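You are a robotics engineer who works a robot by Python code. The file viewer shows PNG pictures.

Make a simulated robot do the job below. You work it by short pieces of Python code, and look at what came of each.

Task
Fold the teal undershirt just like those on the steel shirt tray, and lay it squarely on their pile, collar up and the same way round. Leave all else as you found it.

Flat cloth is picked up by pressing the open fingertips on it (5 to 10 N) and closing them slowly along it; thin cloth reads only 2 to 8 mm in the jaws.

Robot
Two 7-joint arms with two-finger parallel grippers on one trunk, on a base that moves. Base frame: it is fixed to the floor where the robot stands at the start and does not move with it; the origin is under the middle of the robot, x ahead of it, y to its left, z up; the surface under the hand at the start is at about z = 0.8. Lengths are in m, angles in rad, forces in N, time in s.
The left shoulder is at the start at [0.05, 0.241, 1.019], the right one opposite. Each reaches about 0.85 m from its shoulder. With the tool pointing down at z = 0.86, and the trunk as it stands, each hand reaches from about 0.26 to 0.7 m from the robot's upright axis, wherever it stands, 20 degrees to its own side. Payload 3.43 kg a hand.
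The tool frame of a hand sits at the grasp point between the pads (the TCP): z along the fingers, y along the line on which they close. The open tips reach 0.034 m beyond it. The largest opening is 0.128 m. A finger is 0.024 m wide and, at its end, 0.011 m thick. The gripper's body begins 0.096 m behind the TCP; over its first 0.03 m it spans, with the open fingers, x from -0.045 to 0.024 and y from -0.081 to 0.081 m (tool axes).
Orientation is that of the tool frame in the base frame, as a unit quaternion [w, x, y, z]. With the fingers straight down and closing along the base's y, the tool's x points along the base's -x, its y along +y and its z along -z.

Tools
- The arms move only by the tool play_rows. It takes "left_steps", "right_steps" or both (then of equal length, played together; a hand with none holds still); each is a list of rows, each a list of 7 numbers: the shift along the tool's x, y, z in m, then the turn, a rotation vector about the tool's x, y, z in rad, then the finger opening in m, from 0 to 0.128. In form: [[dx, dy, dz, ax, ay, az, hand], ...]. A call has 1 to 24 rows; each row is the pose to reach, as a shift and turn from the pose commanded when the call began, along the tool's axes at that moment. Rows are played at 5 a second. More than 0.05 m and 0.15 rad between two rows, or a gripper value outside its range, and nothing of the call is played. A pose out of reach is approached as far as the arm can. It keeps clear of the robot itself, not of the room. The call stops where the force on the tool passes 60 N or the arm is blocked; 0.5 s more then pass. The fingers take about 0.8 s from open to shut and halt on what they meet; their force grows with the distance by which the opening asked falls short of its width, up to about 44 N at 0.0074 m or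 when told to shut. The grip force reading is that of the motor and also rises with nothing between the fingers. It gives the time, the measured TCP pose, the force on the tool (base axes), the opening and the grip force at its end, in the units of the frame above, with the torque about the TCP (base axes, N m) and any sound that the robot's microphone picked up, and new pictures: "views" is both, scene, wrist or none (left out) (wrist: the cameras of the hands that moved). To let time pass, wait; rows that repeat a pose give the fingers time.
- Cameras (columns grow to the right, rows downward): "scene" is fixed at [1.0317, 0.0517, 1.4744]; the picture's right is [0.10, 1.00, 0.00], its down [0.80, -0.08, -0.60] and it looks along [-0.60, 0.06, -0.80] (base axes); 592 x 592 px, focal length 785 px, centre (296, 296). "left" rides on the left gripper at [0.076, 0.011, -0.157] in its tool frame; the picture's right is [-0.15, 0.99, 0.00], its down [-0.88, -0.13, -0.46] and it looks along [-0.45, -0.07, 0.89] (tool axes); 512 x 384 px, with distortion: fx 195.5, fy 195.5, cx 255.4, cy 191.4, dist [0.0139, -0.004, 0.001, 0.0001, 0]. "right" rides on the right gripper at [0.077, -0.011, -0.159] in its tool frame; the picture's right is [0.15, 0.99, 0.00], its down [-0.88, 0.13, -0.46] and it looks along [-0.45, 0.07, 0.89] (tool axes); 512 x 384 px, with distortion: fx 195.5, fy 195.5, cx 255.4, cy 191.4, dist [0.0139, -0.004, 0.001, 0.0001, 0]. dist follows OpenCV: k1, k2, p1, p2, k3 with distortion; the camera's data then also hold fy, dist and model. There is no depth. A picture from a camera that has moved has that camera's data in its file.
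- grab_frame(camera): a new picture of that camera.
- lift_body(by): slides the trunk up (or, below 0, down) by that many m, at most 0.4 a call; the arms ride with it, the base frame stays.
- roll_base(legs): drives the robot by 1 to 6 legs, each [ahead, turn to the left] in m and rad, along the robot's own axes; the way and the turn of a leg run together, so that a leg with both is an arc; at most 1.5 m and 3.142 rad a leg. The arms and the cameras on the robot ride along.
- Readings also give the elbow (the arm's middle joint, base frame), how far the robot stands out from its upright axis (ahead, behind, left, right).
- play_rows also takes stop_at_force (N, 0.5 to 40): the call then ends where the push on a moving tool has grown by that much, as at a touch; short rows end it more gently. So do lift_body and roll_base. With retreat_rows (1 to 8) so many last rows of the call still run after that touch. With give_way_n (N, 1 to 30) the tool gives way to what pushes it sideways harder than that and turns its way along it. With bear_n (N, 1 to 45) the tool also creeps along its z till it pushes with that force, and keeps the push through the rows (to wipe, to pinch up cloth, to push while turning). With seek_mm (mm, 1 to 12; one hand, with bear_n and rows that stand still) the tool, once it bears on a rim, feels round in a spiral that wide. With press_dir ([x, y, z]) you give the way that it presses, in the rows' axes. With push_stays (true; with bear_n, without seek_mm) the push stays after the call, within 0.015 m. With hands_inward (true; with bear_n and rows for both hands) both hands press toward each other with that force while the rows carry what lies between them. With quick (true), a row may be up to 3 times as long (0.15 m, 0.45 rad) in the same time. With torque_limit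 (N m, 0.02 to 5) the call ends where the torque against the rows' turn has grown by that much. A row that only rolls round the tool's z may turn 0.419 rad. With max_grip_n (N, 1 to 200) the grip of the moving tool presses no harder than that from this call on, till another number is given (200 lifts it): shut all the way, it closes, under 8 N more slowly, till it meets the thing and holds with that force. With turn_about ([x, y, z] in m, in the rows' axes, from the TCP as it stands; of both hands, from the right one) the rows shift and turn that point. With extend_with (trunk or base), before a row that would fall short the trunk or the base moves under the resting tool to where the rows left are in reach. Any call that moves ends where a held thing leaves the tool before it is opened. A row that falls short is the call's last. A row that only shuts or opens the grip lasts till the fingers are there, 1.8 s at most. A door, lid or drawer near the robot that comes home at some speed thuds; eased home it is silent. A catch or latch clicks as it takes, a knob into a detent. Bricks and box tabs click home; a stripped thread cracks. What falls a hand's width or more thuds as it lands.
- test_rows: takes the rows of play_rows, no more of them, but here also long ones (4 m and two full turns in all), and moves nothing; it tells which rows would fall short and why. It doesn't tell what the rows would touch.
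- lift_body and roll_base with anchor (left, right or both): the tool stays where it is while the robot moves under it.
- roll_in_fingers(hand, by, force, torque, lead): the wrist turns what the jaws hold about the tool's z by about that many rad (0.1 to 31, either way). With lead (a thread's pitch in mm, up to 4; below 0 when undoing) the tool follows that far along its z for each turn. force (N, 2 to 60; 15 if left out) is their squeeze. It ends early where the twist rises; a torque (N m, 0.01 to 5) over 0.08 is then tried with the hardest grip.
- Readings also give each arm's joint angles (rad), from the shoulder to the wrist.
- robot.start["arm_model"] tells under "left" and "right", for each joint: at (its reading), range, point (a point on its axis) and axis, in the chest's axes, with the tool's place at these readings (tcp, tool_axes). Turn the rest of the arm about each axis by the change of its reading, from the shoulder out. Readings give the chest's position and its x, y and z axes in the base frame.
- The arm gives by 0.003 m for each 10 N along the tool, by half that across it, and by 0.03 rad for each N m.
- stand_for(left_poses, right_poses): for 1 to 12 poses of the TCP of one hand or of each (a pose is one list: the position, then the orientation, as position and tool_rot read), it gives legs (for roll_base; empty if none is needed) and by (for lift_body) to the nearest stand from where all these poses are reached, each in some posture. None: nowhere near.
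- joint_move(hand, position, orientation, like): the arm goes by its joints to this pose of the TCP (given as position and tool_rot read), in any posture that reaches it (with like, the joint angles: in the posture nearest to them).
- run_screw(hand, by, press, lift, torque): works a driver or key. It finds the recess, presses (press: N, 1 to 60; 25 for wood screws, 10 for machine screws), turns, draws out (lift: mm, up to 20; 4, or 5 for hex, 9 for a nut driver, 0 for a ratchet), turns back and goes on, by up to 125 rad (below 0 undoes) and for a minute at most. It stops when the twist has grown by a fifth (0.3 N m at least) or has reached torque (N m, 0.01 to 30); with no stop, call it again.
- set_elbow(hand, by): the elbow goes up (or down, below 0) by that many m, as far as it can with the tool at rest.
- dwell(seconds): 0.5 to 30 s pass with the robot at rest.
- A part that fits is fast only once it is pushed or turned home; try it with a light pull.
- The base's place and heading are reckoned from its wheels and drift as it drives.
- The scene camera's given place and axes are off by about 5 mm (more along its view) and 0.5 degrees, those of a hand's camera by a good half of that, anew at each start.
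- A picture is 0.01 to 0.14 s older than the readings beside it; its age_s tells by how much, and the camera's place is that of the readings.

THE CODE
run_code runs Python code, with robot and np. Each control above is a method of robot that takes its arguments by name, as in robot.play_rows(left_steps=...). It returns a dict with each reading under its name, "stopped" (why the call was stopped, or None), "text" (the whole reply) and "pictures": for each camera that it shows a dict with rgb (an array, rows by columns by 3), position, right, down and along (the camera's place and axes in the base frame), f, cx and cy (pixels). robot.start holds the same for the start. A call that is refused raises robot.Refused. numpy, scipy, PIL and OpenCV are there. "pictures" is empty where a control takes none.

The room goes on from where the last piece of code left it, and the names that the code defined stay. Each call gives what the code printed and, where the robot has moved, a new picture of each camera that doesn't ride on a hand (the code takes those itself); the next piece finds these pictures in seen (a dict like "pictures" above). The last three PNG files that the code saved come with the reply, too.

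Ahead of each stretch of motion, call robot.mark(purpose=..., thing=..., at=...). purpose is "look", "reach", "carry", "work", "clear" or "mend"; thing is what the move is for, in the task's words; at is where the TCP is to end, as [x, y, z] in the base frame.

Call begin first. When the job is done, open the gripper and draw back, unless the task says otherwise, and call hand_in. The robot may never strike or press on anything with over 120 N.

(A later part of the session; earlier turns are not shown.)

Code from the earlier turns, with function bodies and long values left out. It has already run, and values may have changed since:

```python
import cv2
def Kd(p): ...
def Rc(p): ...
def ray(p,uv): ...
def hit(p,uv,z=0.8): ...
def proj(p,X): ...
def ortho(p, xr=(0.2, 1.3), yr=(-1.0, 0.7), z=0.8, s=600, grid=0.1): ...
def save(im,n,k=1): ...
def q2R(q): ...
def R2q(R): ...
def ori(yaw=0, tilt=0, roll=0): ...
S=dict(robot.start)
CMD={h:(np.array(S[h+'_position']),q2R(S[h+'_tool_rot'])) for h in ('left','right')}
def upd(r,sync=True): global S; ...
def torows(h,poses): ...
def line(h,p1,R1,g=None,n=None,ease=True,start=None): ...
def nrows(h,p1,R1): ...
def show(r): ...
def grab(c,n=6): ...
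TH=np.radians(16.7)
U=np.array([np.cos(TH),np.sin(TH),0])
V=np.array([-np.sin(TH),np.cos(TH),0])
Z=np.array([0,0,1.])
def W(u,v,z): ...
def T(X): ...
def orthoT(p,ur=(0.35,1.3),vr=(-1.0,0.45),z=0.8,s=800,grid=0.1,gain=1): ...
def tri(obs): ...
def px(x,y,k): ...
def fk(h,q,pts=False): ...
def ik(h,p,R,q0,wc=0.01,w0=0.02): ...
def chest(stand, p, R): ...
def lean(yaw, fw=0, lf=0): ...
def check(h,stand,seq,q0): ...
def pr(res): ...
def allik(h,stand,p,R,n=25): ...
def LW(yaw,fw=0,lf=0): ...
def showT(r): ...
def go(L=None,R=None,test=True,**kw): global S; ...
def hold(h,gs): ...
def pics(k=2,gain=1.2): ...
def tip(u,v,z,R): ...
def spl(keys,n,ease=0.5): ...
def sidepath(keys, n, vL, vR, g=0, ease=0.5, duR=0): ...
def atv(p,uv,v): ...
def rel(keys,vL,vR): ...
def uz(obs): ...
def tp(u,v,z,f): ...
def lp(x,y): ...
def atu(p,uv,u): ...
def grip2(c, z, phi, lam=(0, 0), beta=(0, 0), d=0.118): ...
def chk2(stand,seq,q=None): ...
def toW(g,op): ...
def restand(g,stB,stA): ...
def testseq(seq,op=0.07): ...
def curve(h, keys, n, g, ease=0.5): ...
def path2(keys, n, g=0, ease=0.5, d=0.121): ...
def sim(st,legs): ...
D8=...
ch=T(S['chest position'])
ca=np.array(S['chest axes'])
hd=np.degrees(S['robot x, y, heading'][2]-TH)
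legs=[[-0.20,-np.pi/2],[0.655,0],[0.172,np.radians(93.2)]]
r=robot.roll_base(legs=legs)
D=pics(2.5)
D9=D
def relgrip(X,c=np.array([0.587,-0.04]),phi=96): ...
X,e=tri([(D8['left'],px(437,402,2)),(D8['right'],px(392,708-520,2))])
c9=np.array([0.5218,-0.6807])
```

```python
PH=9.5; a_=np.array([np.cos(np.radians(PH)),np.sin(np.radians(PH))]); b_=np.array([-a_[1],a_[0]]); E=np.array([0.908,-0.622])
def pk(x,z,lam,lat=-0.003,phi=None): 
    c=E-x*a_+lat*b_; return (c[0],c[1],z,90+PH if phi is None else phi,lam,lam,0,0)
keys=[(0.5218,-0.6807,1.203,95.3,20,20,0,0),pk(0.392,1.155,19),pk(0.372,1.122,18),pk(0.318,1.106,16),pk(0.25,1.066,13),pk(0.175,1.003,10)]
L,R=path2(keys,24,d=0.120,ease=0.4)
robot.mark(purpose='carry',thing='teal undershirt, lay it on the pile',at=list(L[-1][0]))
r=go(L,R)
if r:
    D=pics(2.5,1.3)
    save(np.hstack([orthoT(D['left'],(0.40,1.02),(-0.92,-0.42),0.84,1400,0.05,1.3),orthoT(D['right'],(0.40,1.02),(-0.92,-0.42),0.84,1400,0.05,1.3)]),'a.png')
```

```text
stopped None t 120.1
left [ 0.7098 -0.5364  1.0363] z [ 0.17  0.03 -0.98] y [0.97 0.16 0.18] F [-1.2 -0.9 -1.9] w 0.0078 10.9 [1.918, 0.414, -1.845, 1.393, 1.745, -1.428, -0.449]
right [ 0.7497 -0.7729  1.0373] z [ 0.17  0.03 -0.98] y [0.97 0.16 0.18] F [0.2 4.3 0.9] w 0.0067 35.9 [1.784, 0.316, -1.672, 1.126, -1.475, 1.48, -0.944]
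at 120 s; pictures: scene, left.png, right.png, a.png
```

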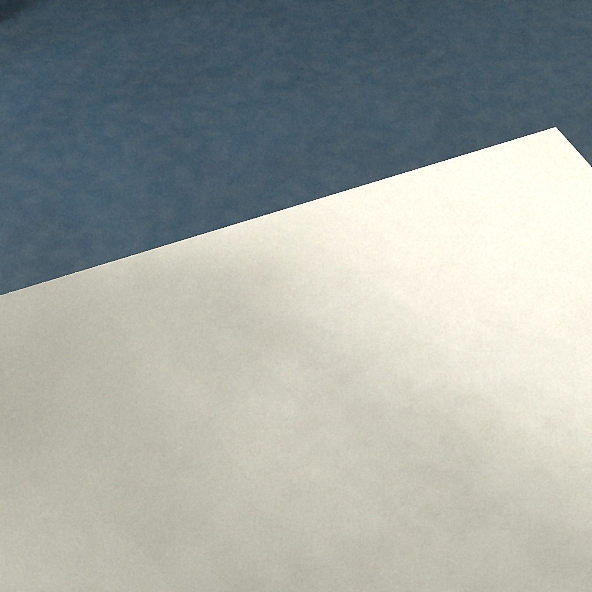

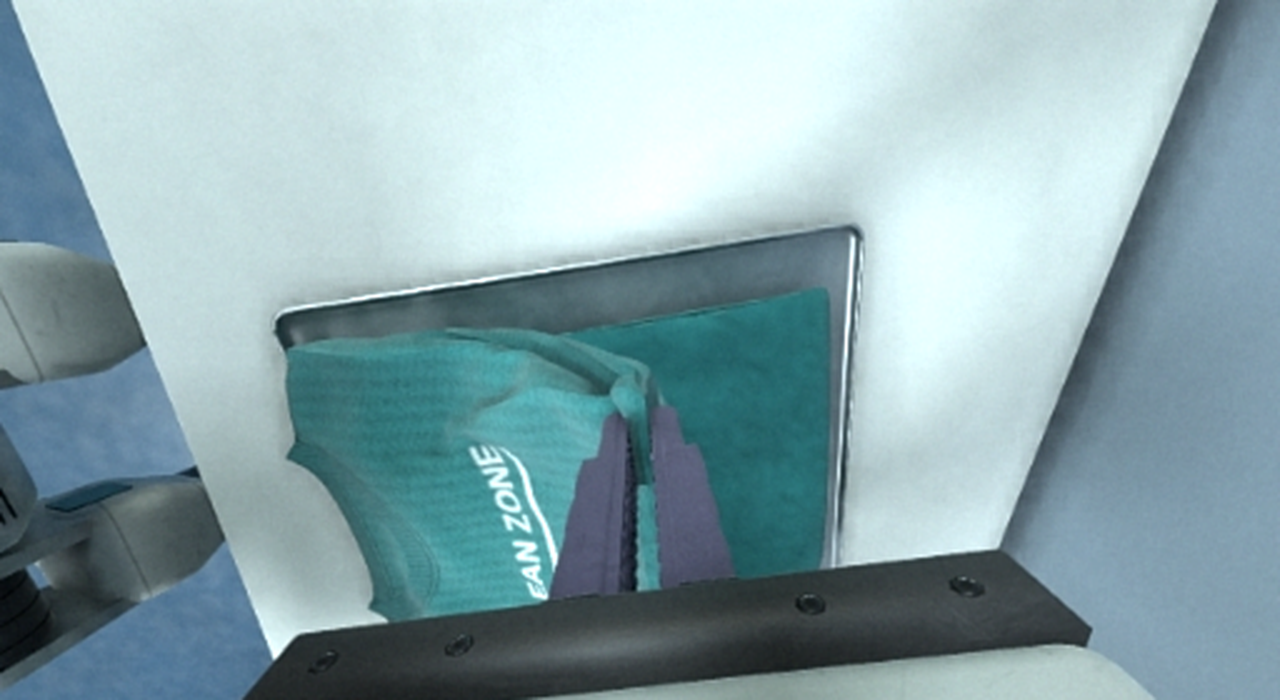

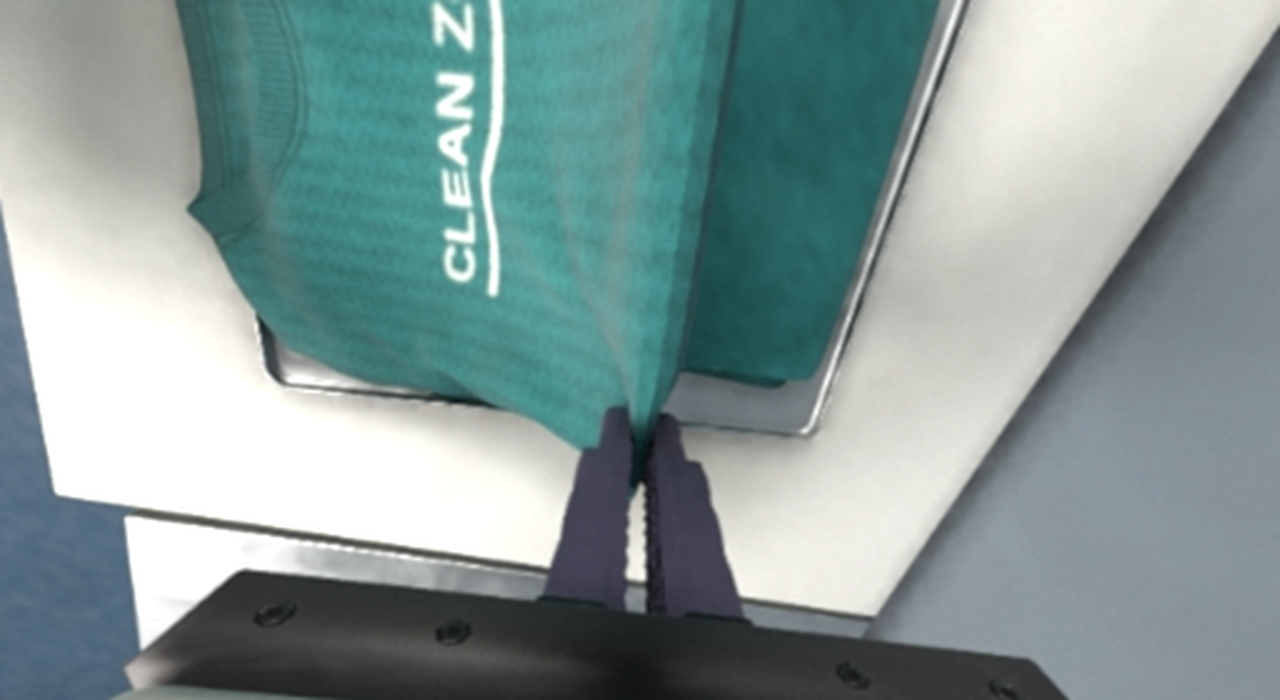

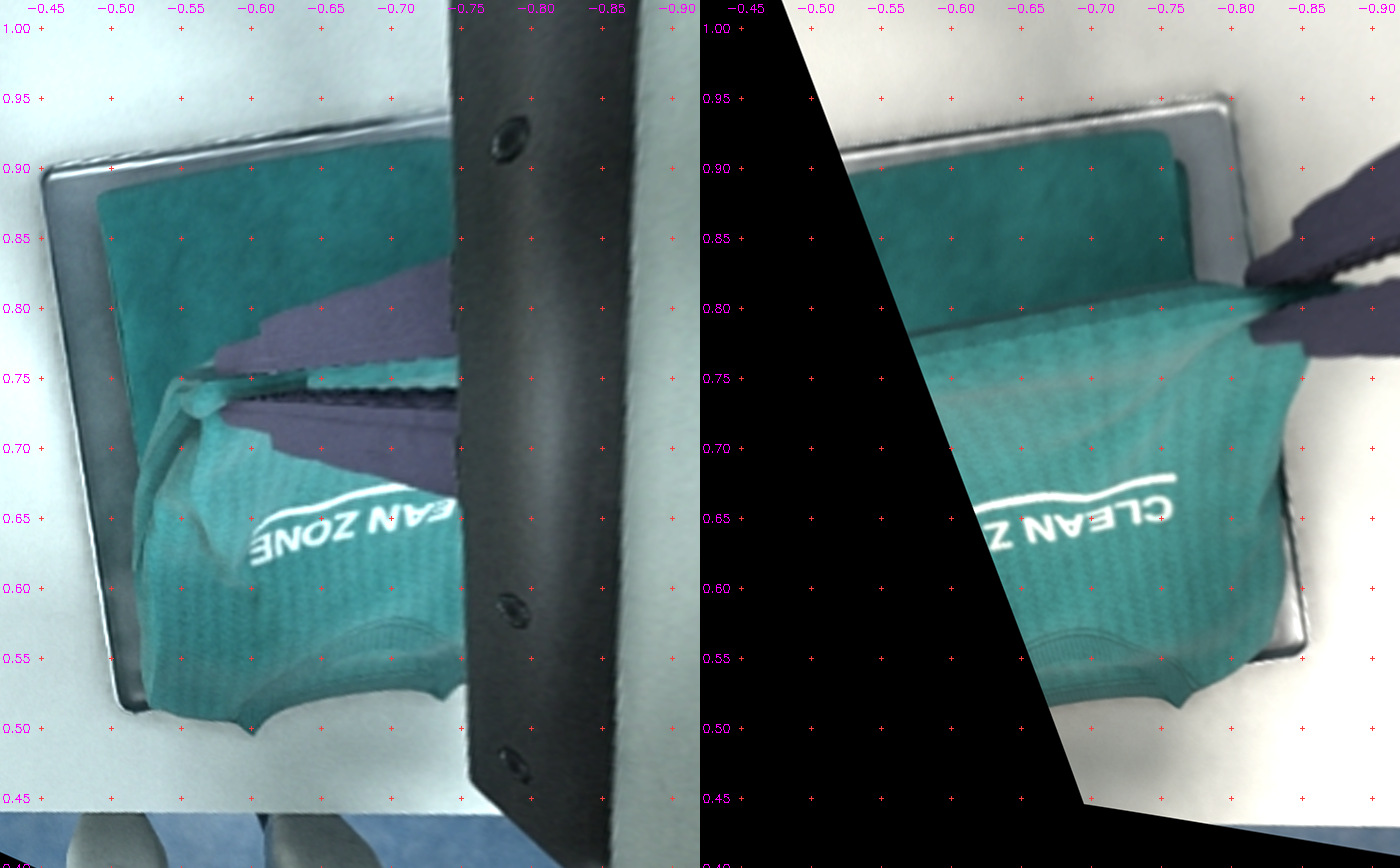

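```python
D10=D
robot.mark(purpose='carry',thing='teal undershirt, lay it on the pile',at=list(CMD['left'][0]))
r=robot.roll_base(legs=[[0.142,0.10]],anchor='both'); upd(r); showT(r); print(T(r['chest position']),np.degrees(r['robot x, y, heading'][2]-TH)); print(r['text'][-200:])
D=pics(2.5,1.3)
save(np.hstack([orthoT(D['left'],(0.35,1.02),(-0.92,-0.42),0.836,1400,0.05,1.3),orthoT(D['right'],(0.35,1.02),(-0.92,-0.42),0.836,1400,0.05,1.3)]),'a.png')
```

```text
stopped stopped in leg 1: the robot was blocked (the scanner: something stands in the base's way); the commanded pose is now the measured one t 127.0
left [ 0.7114 -0.5368  1.0366] z [ 0.17  0.03 -0.98] y [0.97 0.16 0.18] F [-0.4  0.1 -4. ] w 0.0078 10.8 [2.012, 0.464, -1.817, 1.866, 1.761, -1.4, -0.124]
right [ 0.7513 -0.7723  1.0372] z [ 0.17  0.03 -0.98] y [0.97 0.16 0.17] F [-0.7  3.2 -1.2] w 0.0067 35.9 [1.899, 0.71, -1.709, 1.885, -1.463, 1.484, -0.499]
[ 0.27647755 -0.65069336  1.1875    ] 4.327551081301214
84, 0.0], [-0.3584, 0.9336, 0.0], [0.0, 0.0, 1.0]]
stops so far: 1
stopped in leg 1: the robot was blocked (the scanner: something stands in the base's way); the commanded pose is now the measured one
at 127 s; pictures: scene, left.png, right.png, a.png
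```

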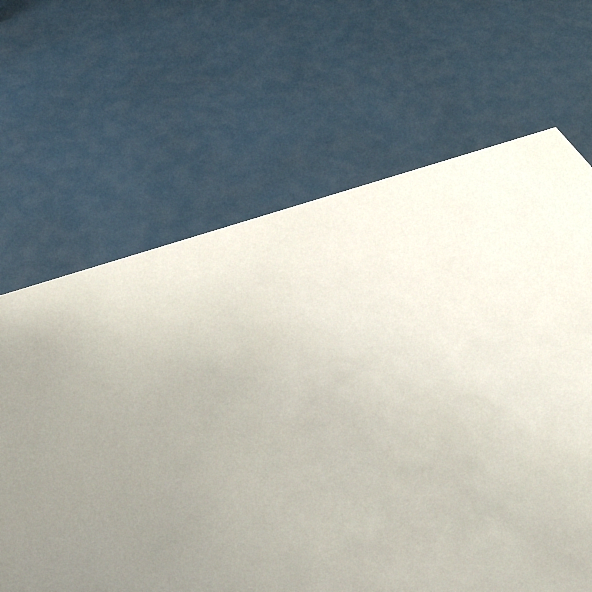

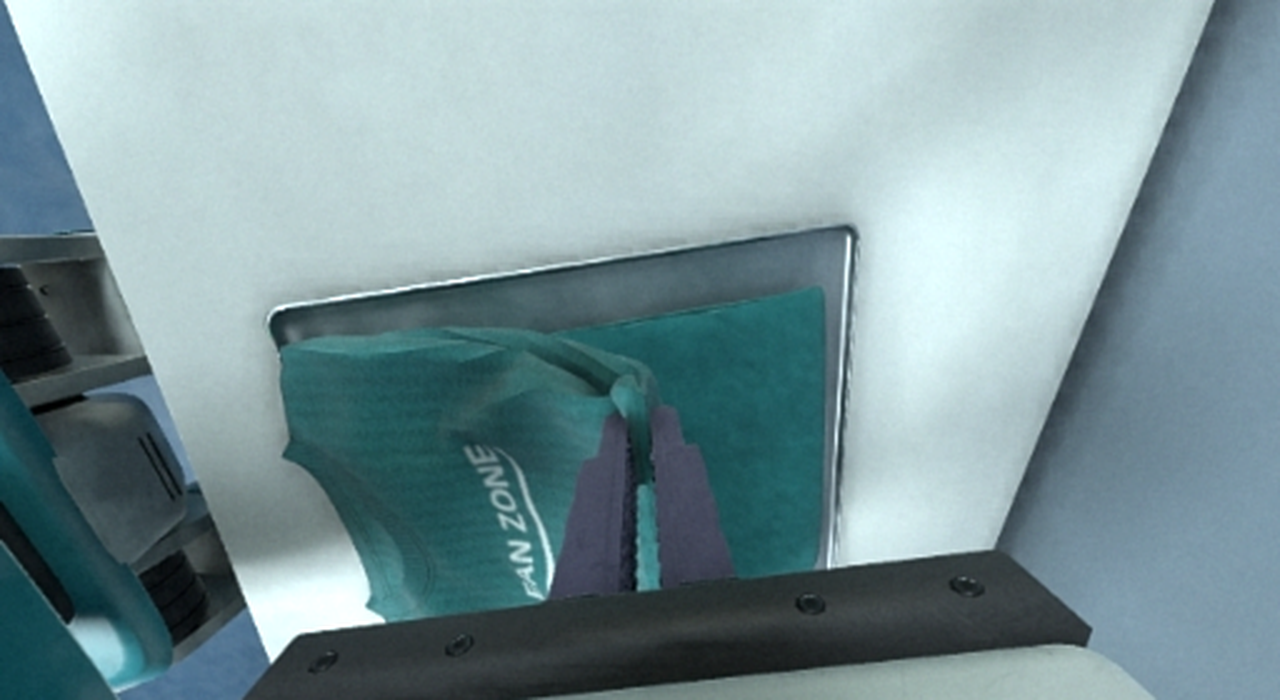

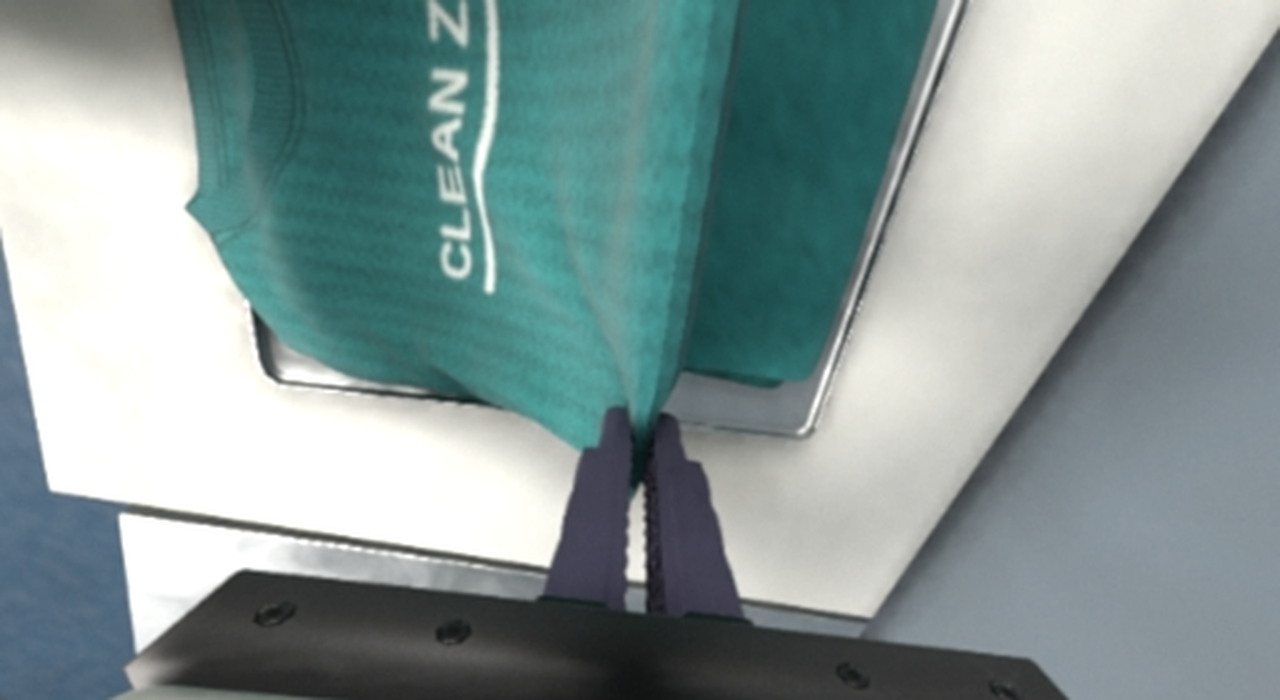

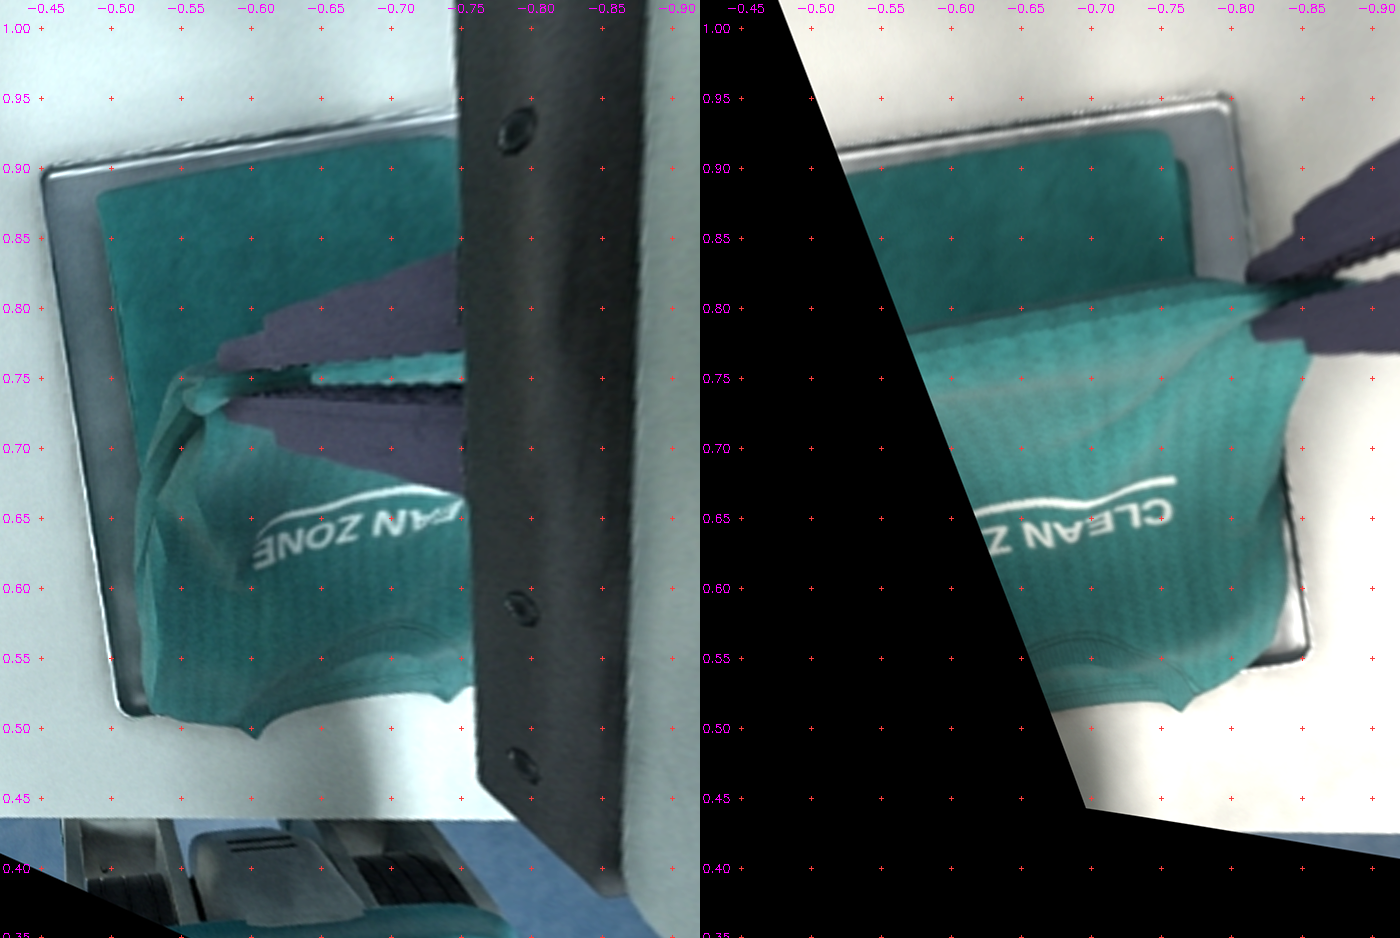

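```python
E=np.array([0.906,-0.6225])
keys=[pk(0.171,1.003,10),pk(0.118,0.945,5),pk(0.075,0.893,1),pk(0.048,0.866,-2),pk(0.029,0.855,-3)]
L,R=path2(keys,20,d=0.120,ease=0.5)
robot.mark(purpose='carry',thing='teal undershirt, lay it on the pile',at=list(L[-1][0]))
r=go(L,R)
if r:
    D=pics(2.5,1.3)
    save(np.hstack([orthoT(D['left'],(0.45,1.02),(-0.92,-0.42),0.845,1400,0.05,1.3),orthoT(D['right'],(0.45,1.02),(-0.92,-0.42),0.845,1400,0.05,1.3)]),'a.png')
```

```text
stopped None t 131.4
left [ 0.8584 -0.5116  0.8913] z [-0.05 -0.01 -1.  ] y [ 0.99  0.16 -0.05] F [-2.9 -1.4  3.1] w 0.0085 13.8 [1.571, 0.134, -1.847, 0.822, 1.798, -1.407, -0.82]
right [ 0.8975 -0.7479  0.8909] z [-0.05 -0.01 -1.  ] y [ 0.98  0.17 -0.05] F [-2.5  2.5  5.2] w 0.0069 36.4 [1.527, 0.168, -1.758, 0.696, -1.426, 1.463, -1.143]
at 132 s; pictures: scene, left.png, right.png, a.png
```

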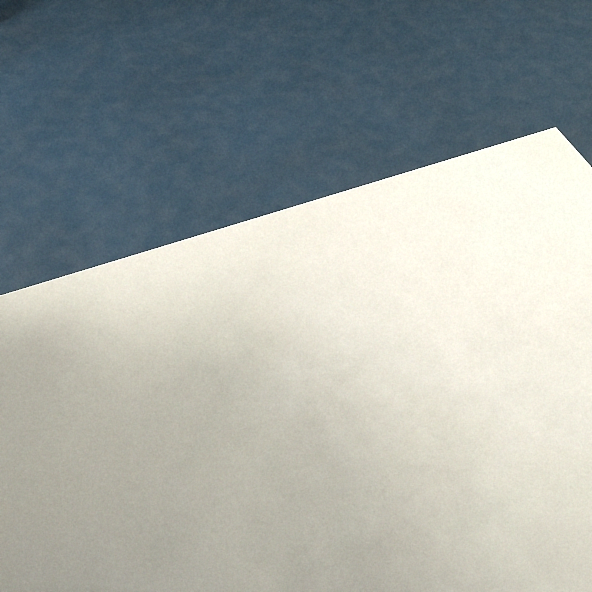

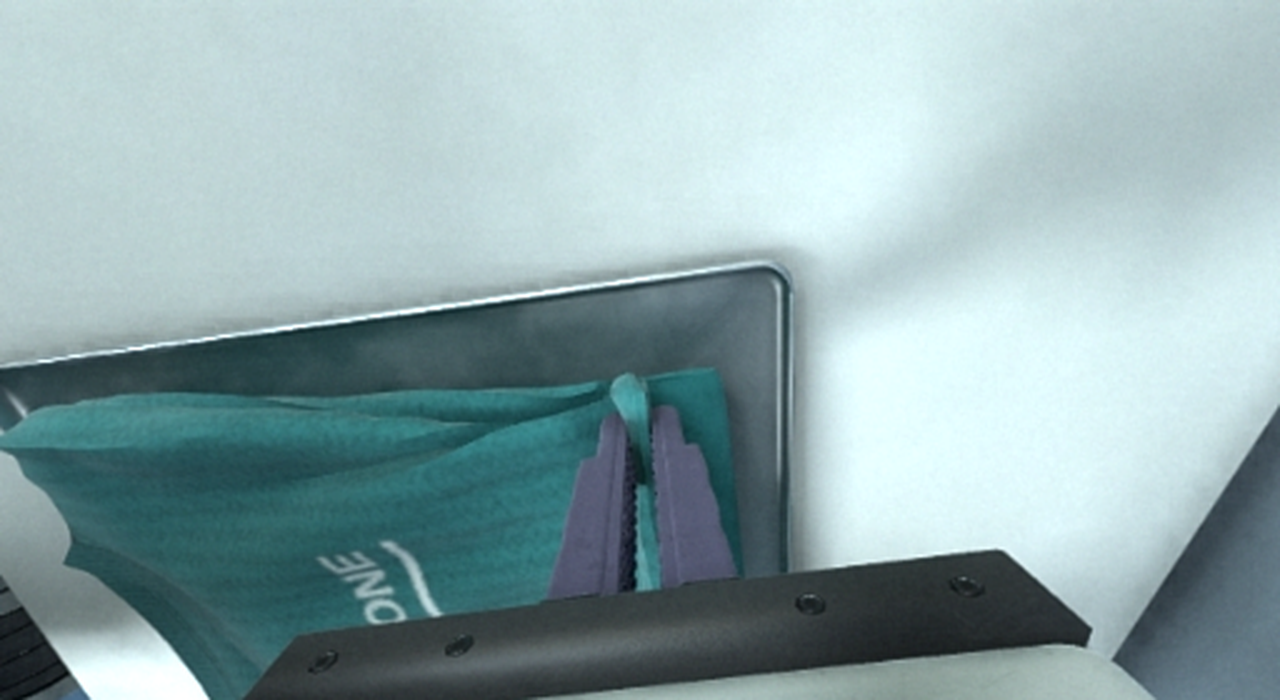

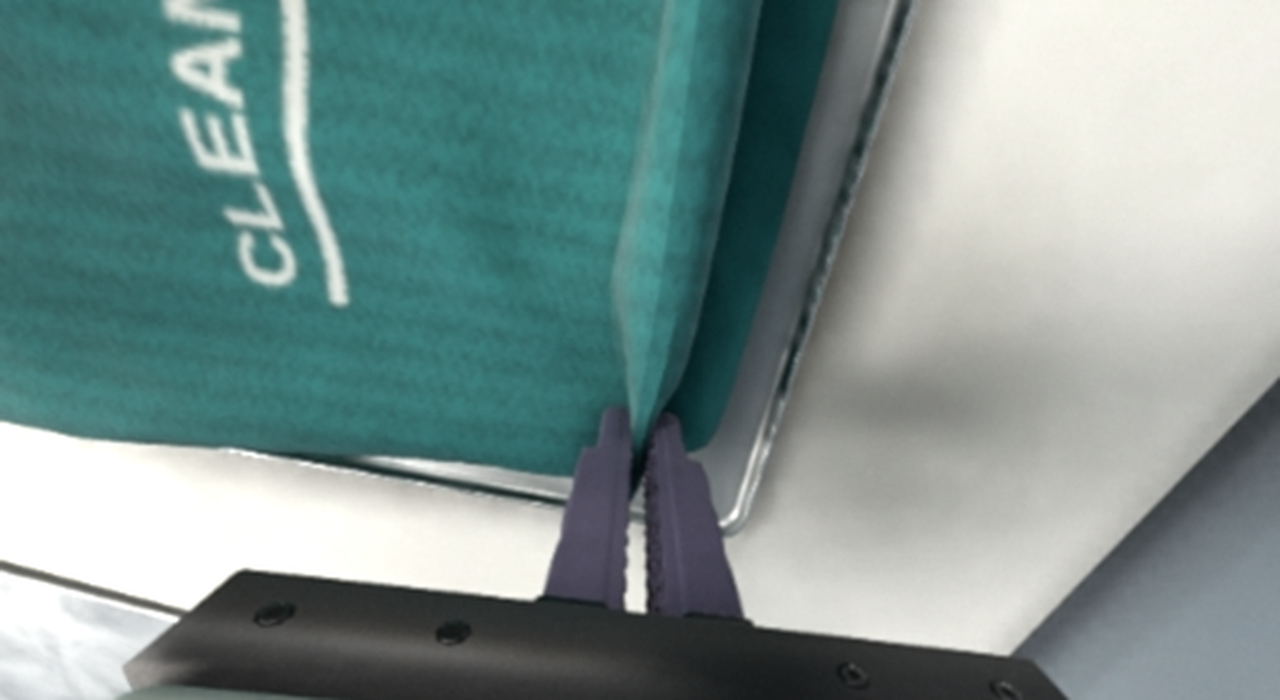

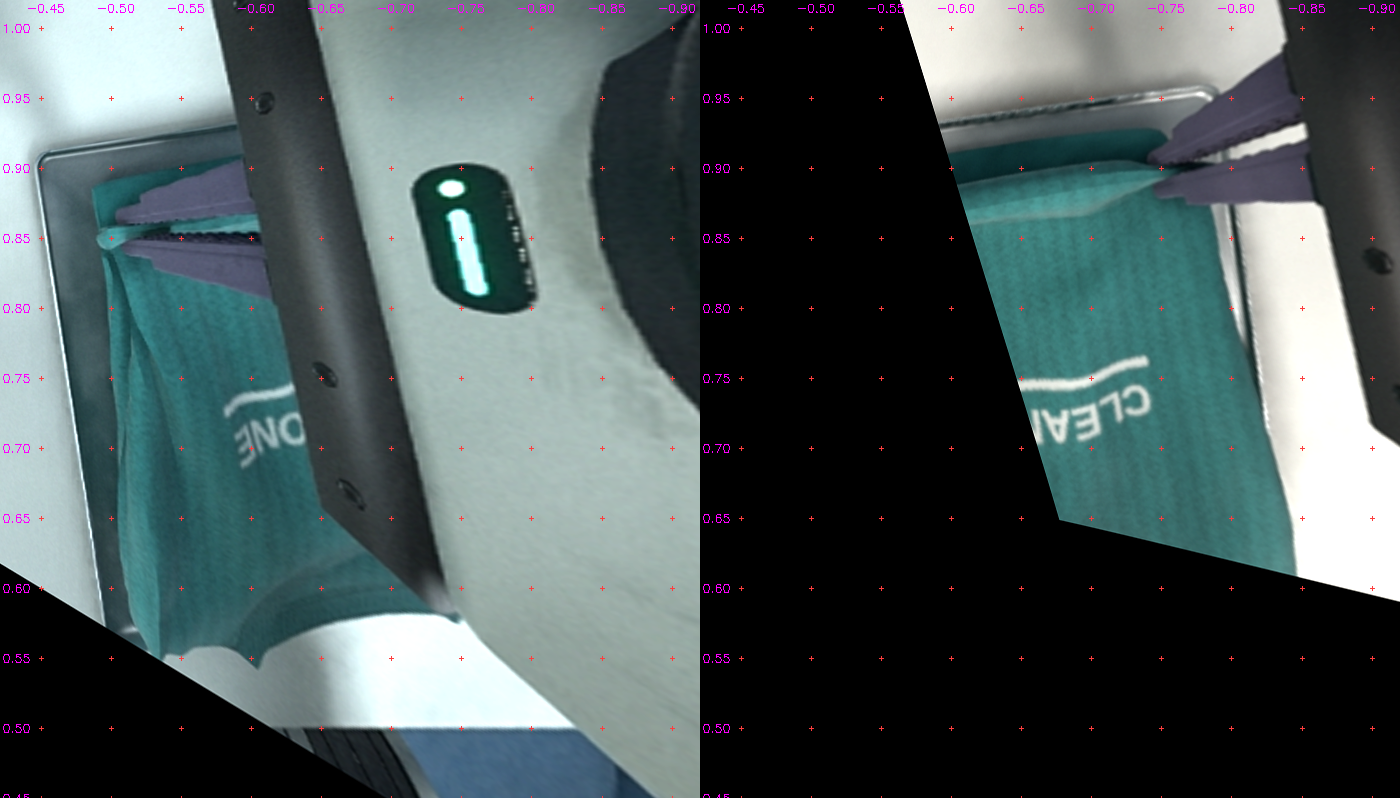

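```python
D11=D
l=grab('left',10)
save(np.clip(l['rgb'][120:290,0:300]*1.9,0,255).astype(np.uint8),'a.png',5)
save(np.clip(D10['left']['rgb'][110:260,90:290]*1.7,0,255).astype(np.uint8),'b.png',7)
print(T(l['position']),T(D['right']['position']))
X,e=tri([(D10['left'],px(827,288,2.5)),(l,px(716,368,2.5))]); print('pile far left',T(X).round(3),e)
X,e=tri([(D10['right'],px(815,378,2.5)),(D['right'],px(708,447,2.5))]); print('pile far right',T(X).round(3),e)
```

```text
[ 0.86303408 -0.43348525  1.0473    ] [ 0.88190967 -0.6733252   1.0506    ]
pile far left [ 0.888 -0.491  0.827] 9.907278920561037e-05
pile far right [ 0.929 -0.751  0.84 ] 7.212204242504502e-05
at 132 s; pictures: a.png, b.png
```

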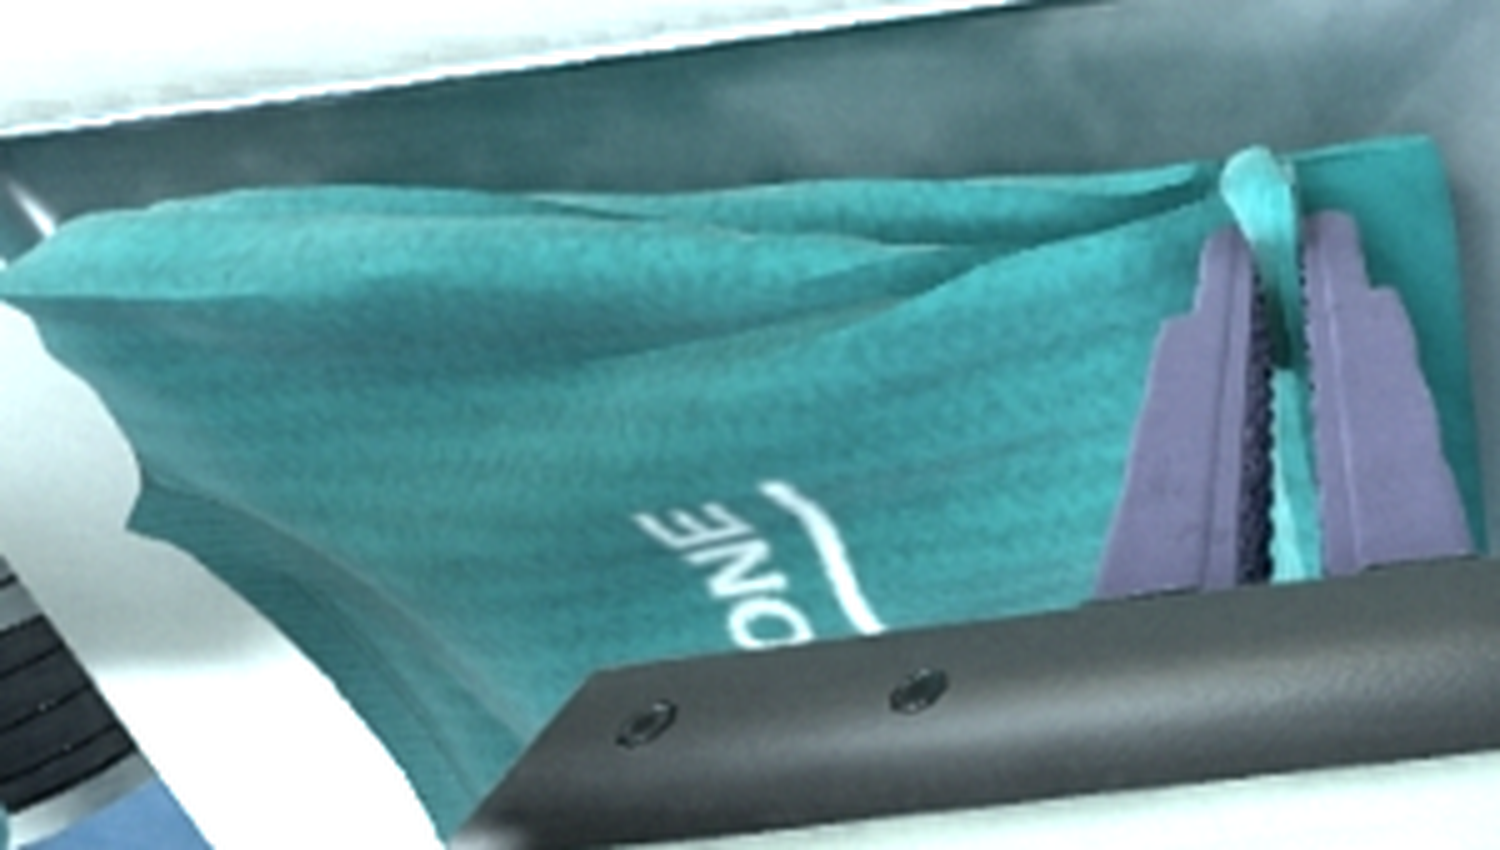

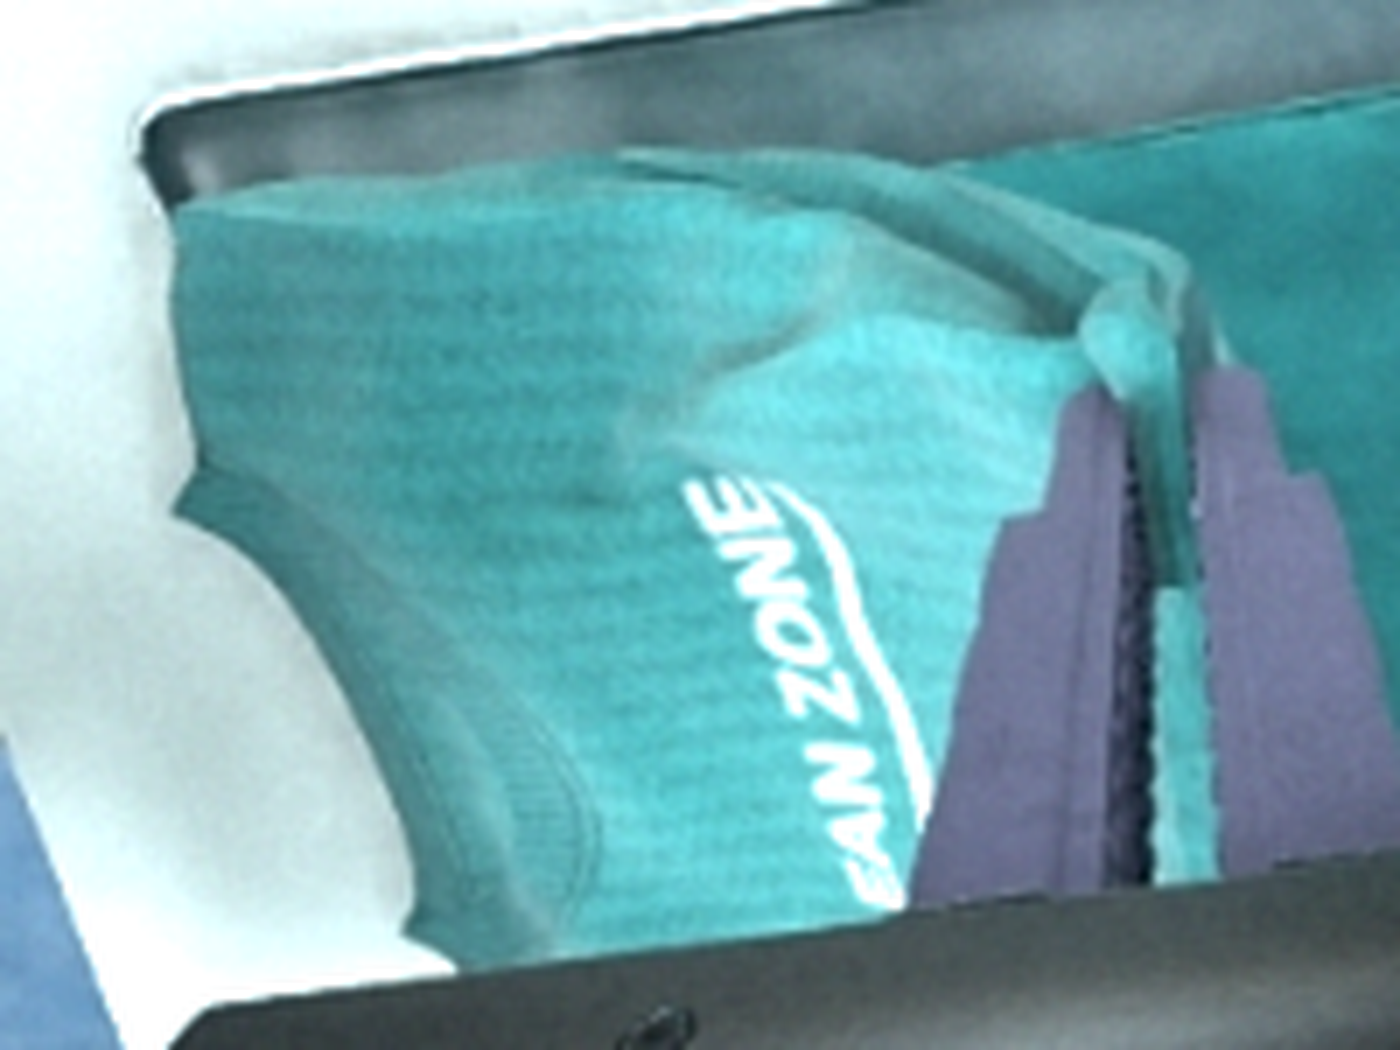

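```python
def row2(x,z,lam,g,d=0.120,lat=-0.003):
    k=pk(x,z,lam,lat); return toW(grip2(k[:2],k[2],k[3],k[4:6],k[6:8],d),g)
X=[row2(0.027,0.858,-3,0.018),row2(0.026,0.860,-2,0.028),row2(0.023,0.862,-1,0.03),row2(0.012,0.866,2,0.03),row2(-0.001,0.871,6,0.032),row2(-0.012,0.880,10,0.034),row2(-0.018,0.90,12,0.04),row2(-0.012,0.93,12,0.05)]
for t in np.linspace(0,1,10)[1:]:
    s=np.sin(t*np.pi/2)
    X.append(row2(-0.012+0.17*t*(0.4+0.6*t)*1.0,0.93+0.15*s,12-10*t,0.05+0.078*min(1,1.5*t),0.12+0.05*t,-0.003-0.05*t))
L=[x[0] for x in X]; R=[x[1] for x in X]
robot.mark(purpose='clear',thing='teal undershirt on the pile',at=list(L[-1][0]))
r=go(L,R)
if r:
    D=pics(2.5,1.3)
    save(np.hstack([orthoT(D['left'],(0.45,1.02),(-0.92,-0.42),0.855,1400,0.05,1.3),orthoT(D['right'],(0.45,1.02),(-0.92,-0.42),0.855,1400,0.05,1.3)]),'a.png')
```

```text
stopped None t 135.7
left [ 0.7292 -0.5328  1.1137] z [ 0.04  0.01 -1.  ] y [0.99 0.16 0.04] F [ 0.1 -0.3 -2. ] w 0.128 0.1 [2.075, 0.407, -1.735, 1.564, 1.997, -1.606, -0.354]
right [ 0.786  -0.869   1.1143] z [ 0.03  0.01 -1.  ] y [0.99 0.17 0.04] F [-0.3  3.9  0.6] w 0.128 0.1 [1.997, 0.796, -1.669, 1.555, -1.295, 1.751, -0.892]
at 136 s; pictures: scene, left.png, right.png, a.png
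```

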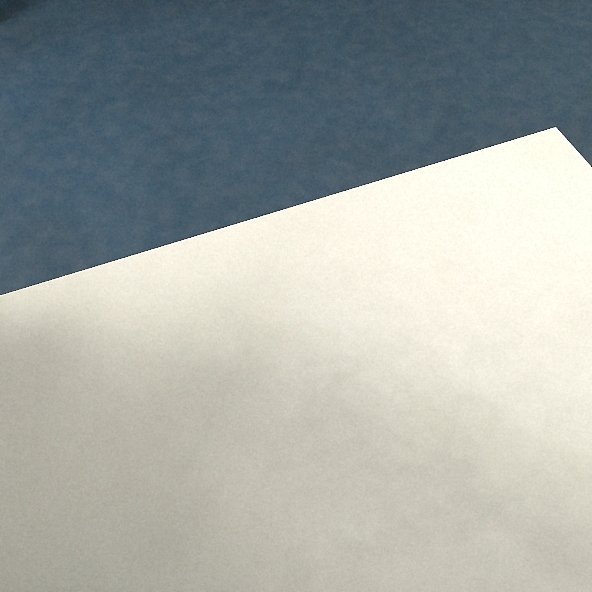

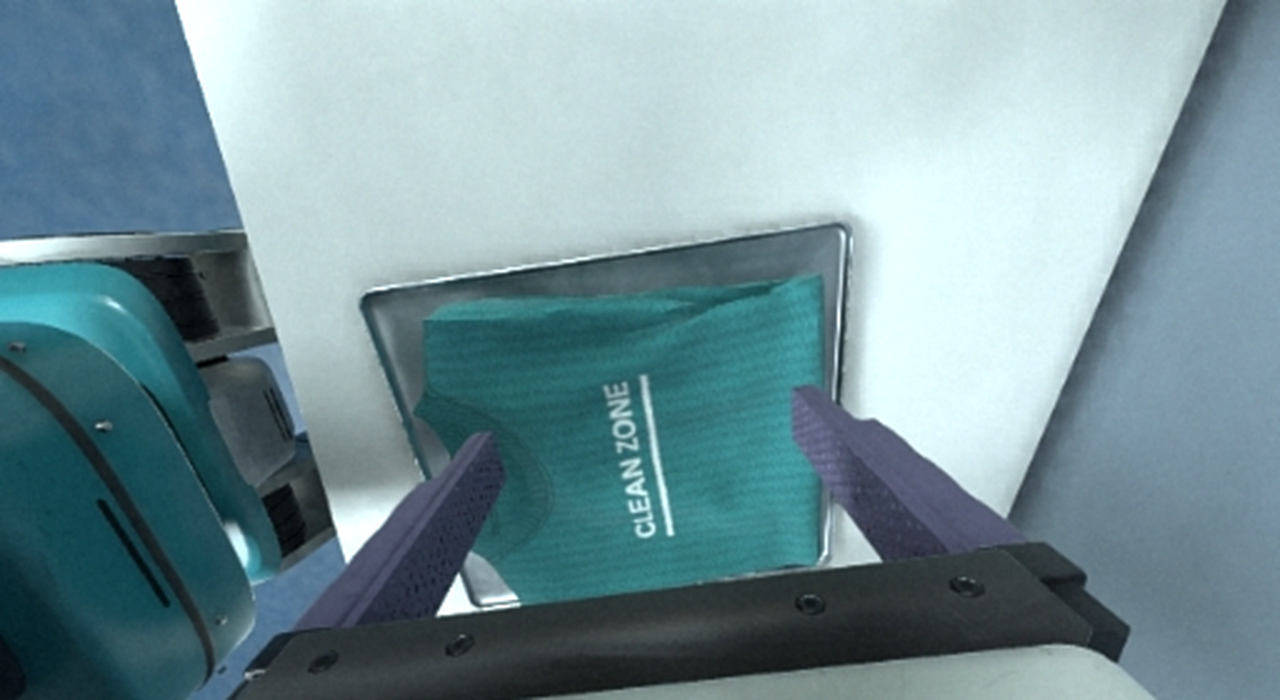

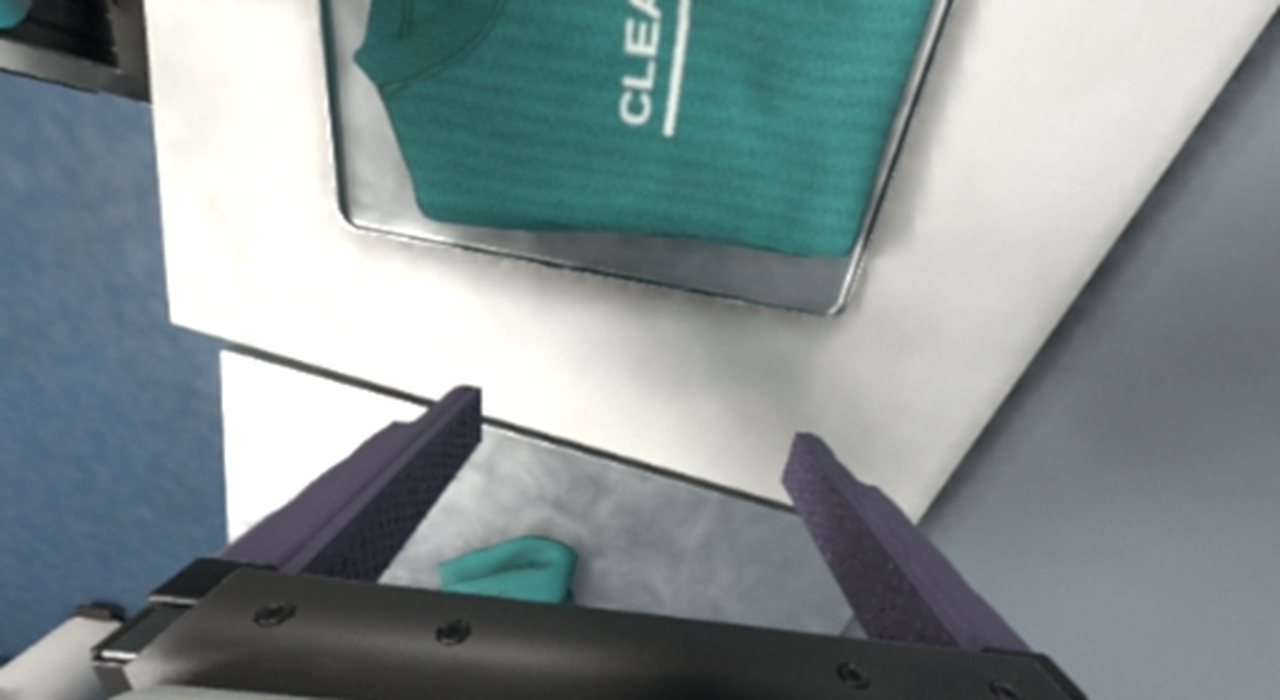

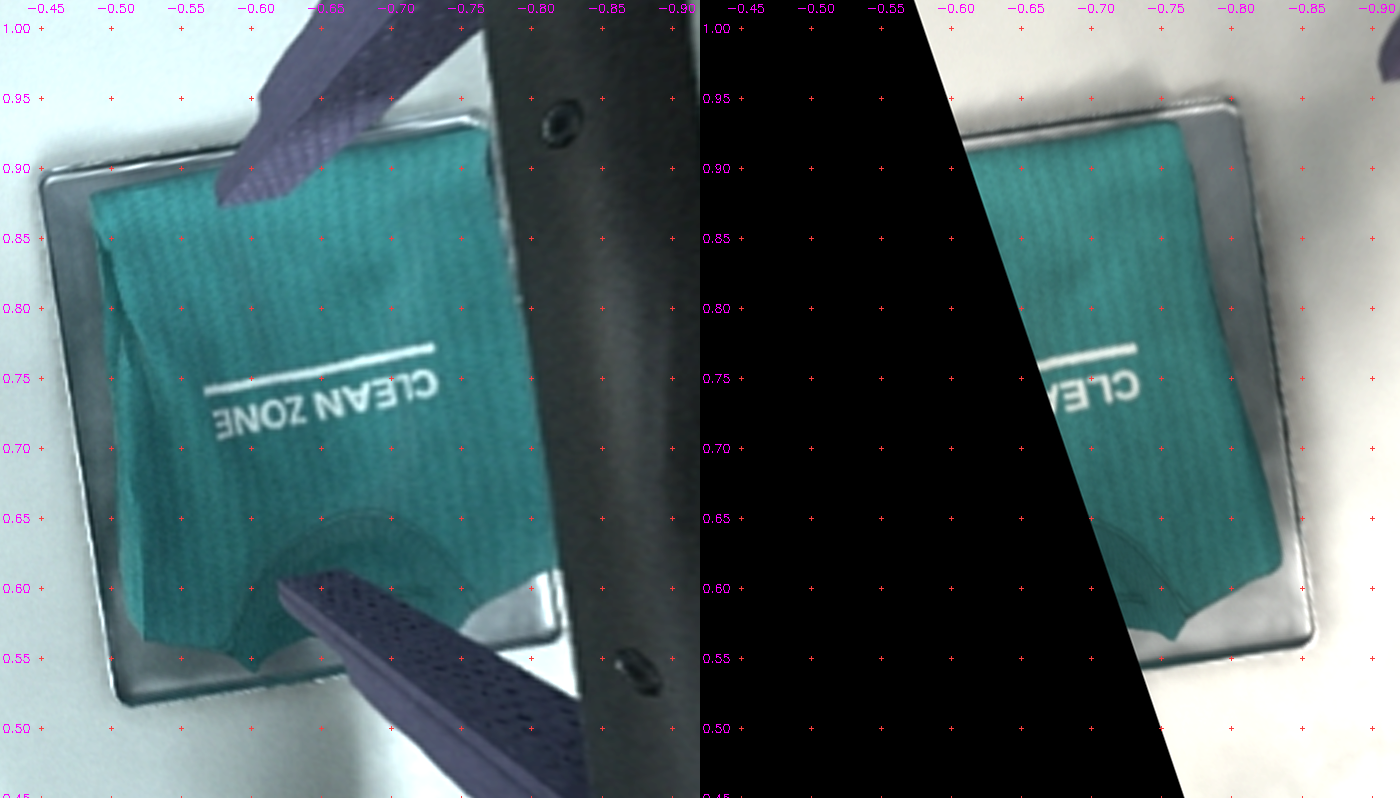

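```python
D12={c:grab(c,10) for c in ('left','right')}
def pf(X):
    X=np.atleast_2d(T(X)); return np.c_[-(X[:,:2]-E)@a_,(X[:,:2]-E)@b_,X[:,2]].round(3).tolist()
for n,o in {'line C end':[(D12['left'],px(670,535,2.5)),(D12['right'],px(668,136,2.5))],
            'far right':[(D12['left'],px(815,563,2.5)),(D12['right'],px(850,252,2.5))],
            'shoulder left':[(D12['left'],px(424,321,2.5)),(D11['left'],px(0,447,2.5))],
            'collar left':[(D12['left'],px(414,412,2.5)),(D11['left'],px(64,563,2.5))]}.items():
    X,e=tri(o); print(n,pf(X),round(e,4))
def orthoP(p,z,s=2000,gain=1.4):
    xr=(-0.05,0.44); yr=(-0.21,0.21); H=int((xr[1]-xr[0])*s); Wd=int((yr[1]-yr[0])*s)
    X,Y=np.meshgrid(xr[0]+(np.arange(H)+.5)/s,yr[1]-(np.arange(Wd)+.5)/s,indexing='ij')
    uvp=E-X.reshape(-1,1)*a_+Y.reshape(-1,1)*b_
    uv=proj(p,uvp[:,:1]*U+uvp[:,1:]*V+z*Z).astype(np.float32)
    im=np.clip(cv2.remap(p['rgb'],uv[:,0].reshape(H,Wd),uv[:,1].reshape(H,Wd),cv2.INTER_CUBIC)*gain,0,255).astype(np.uint8)
    pts=np.array([(0,.137),(0,-.137),(.314,-.139),(.36,-.075),(.34,0),(.36,.075),(.314,.139)])
    cv2.polylines(im,[np.c_[(yr[1]-pts[:,1])*s,(pts[:,0]-xr[0])*s].astype(np.int32)],True,(255,0,0),1)
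    for y in np.arange(-0.2,0.201,0.05): cv2.putText(im,f'{y:.2f}',(int((yr[1]-y)*s)-16,12),0,0.4,(255,0,255),1); cv2.line(im,(int((yr[1]-y)*s),14),(int((yr[1]-y)*s),24),(255,0,255))
    return im
save(np.hstack([orthoP(D12['left'],0.85),orthoP(D12['right'],0.85)]),'a.png')
save(np.hstack([orthoP(D9['left'],0.835),orthoP(D9['right'],0.835)]),'b.png')
save(np.clip(D12['left']['rgb'][80:250,135:350]*1.7,0,255).astype(np.uint8),'c.png',6)
print(pf(D12['left']['position']),pf(D12['right']['position']))
```

```text
line C end [[0.15, -0.086, 0.853]] 0.0003
far right [[0.003, -0.138, 0.865]] 0.0034
shoulder left [[0.321, 0.151, 0.855]] 0.0028
collar left [[0.364, 0.077, 0.84]] 0.0009
[[0.155, 0.194, 1.271]] [[0.176, -0.148, 1.274]]
at 136 s; pictures: a.png, b.png, c.png
```

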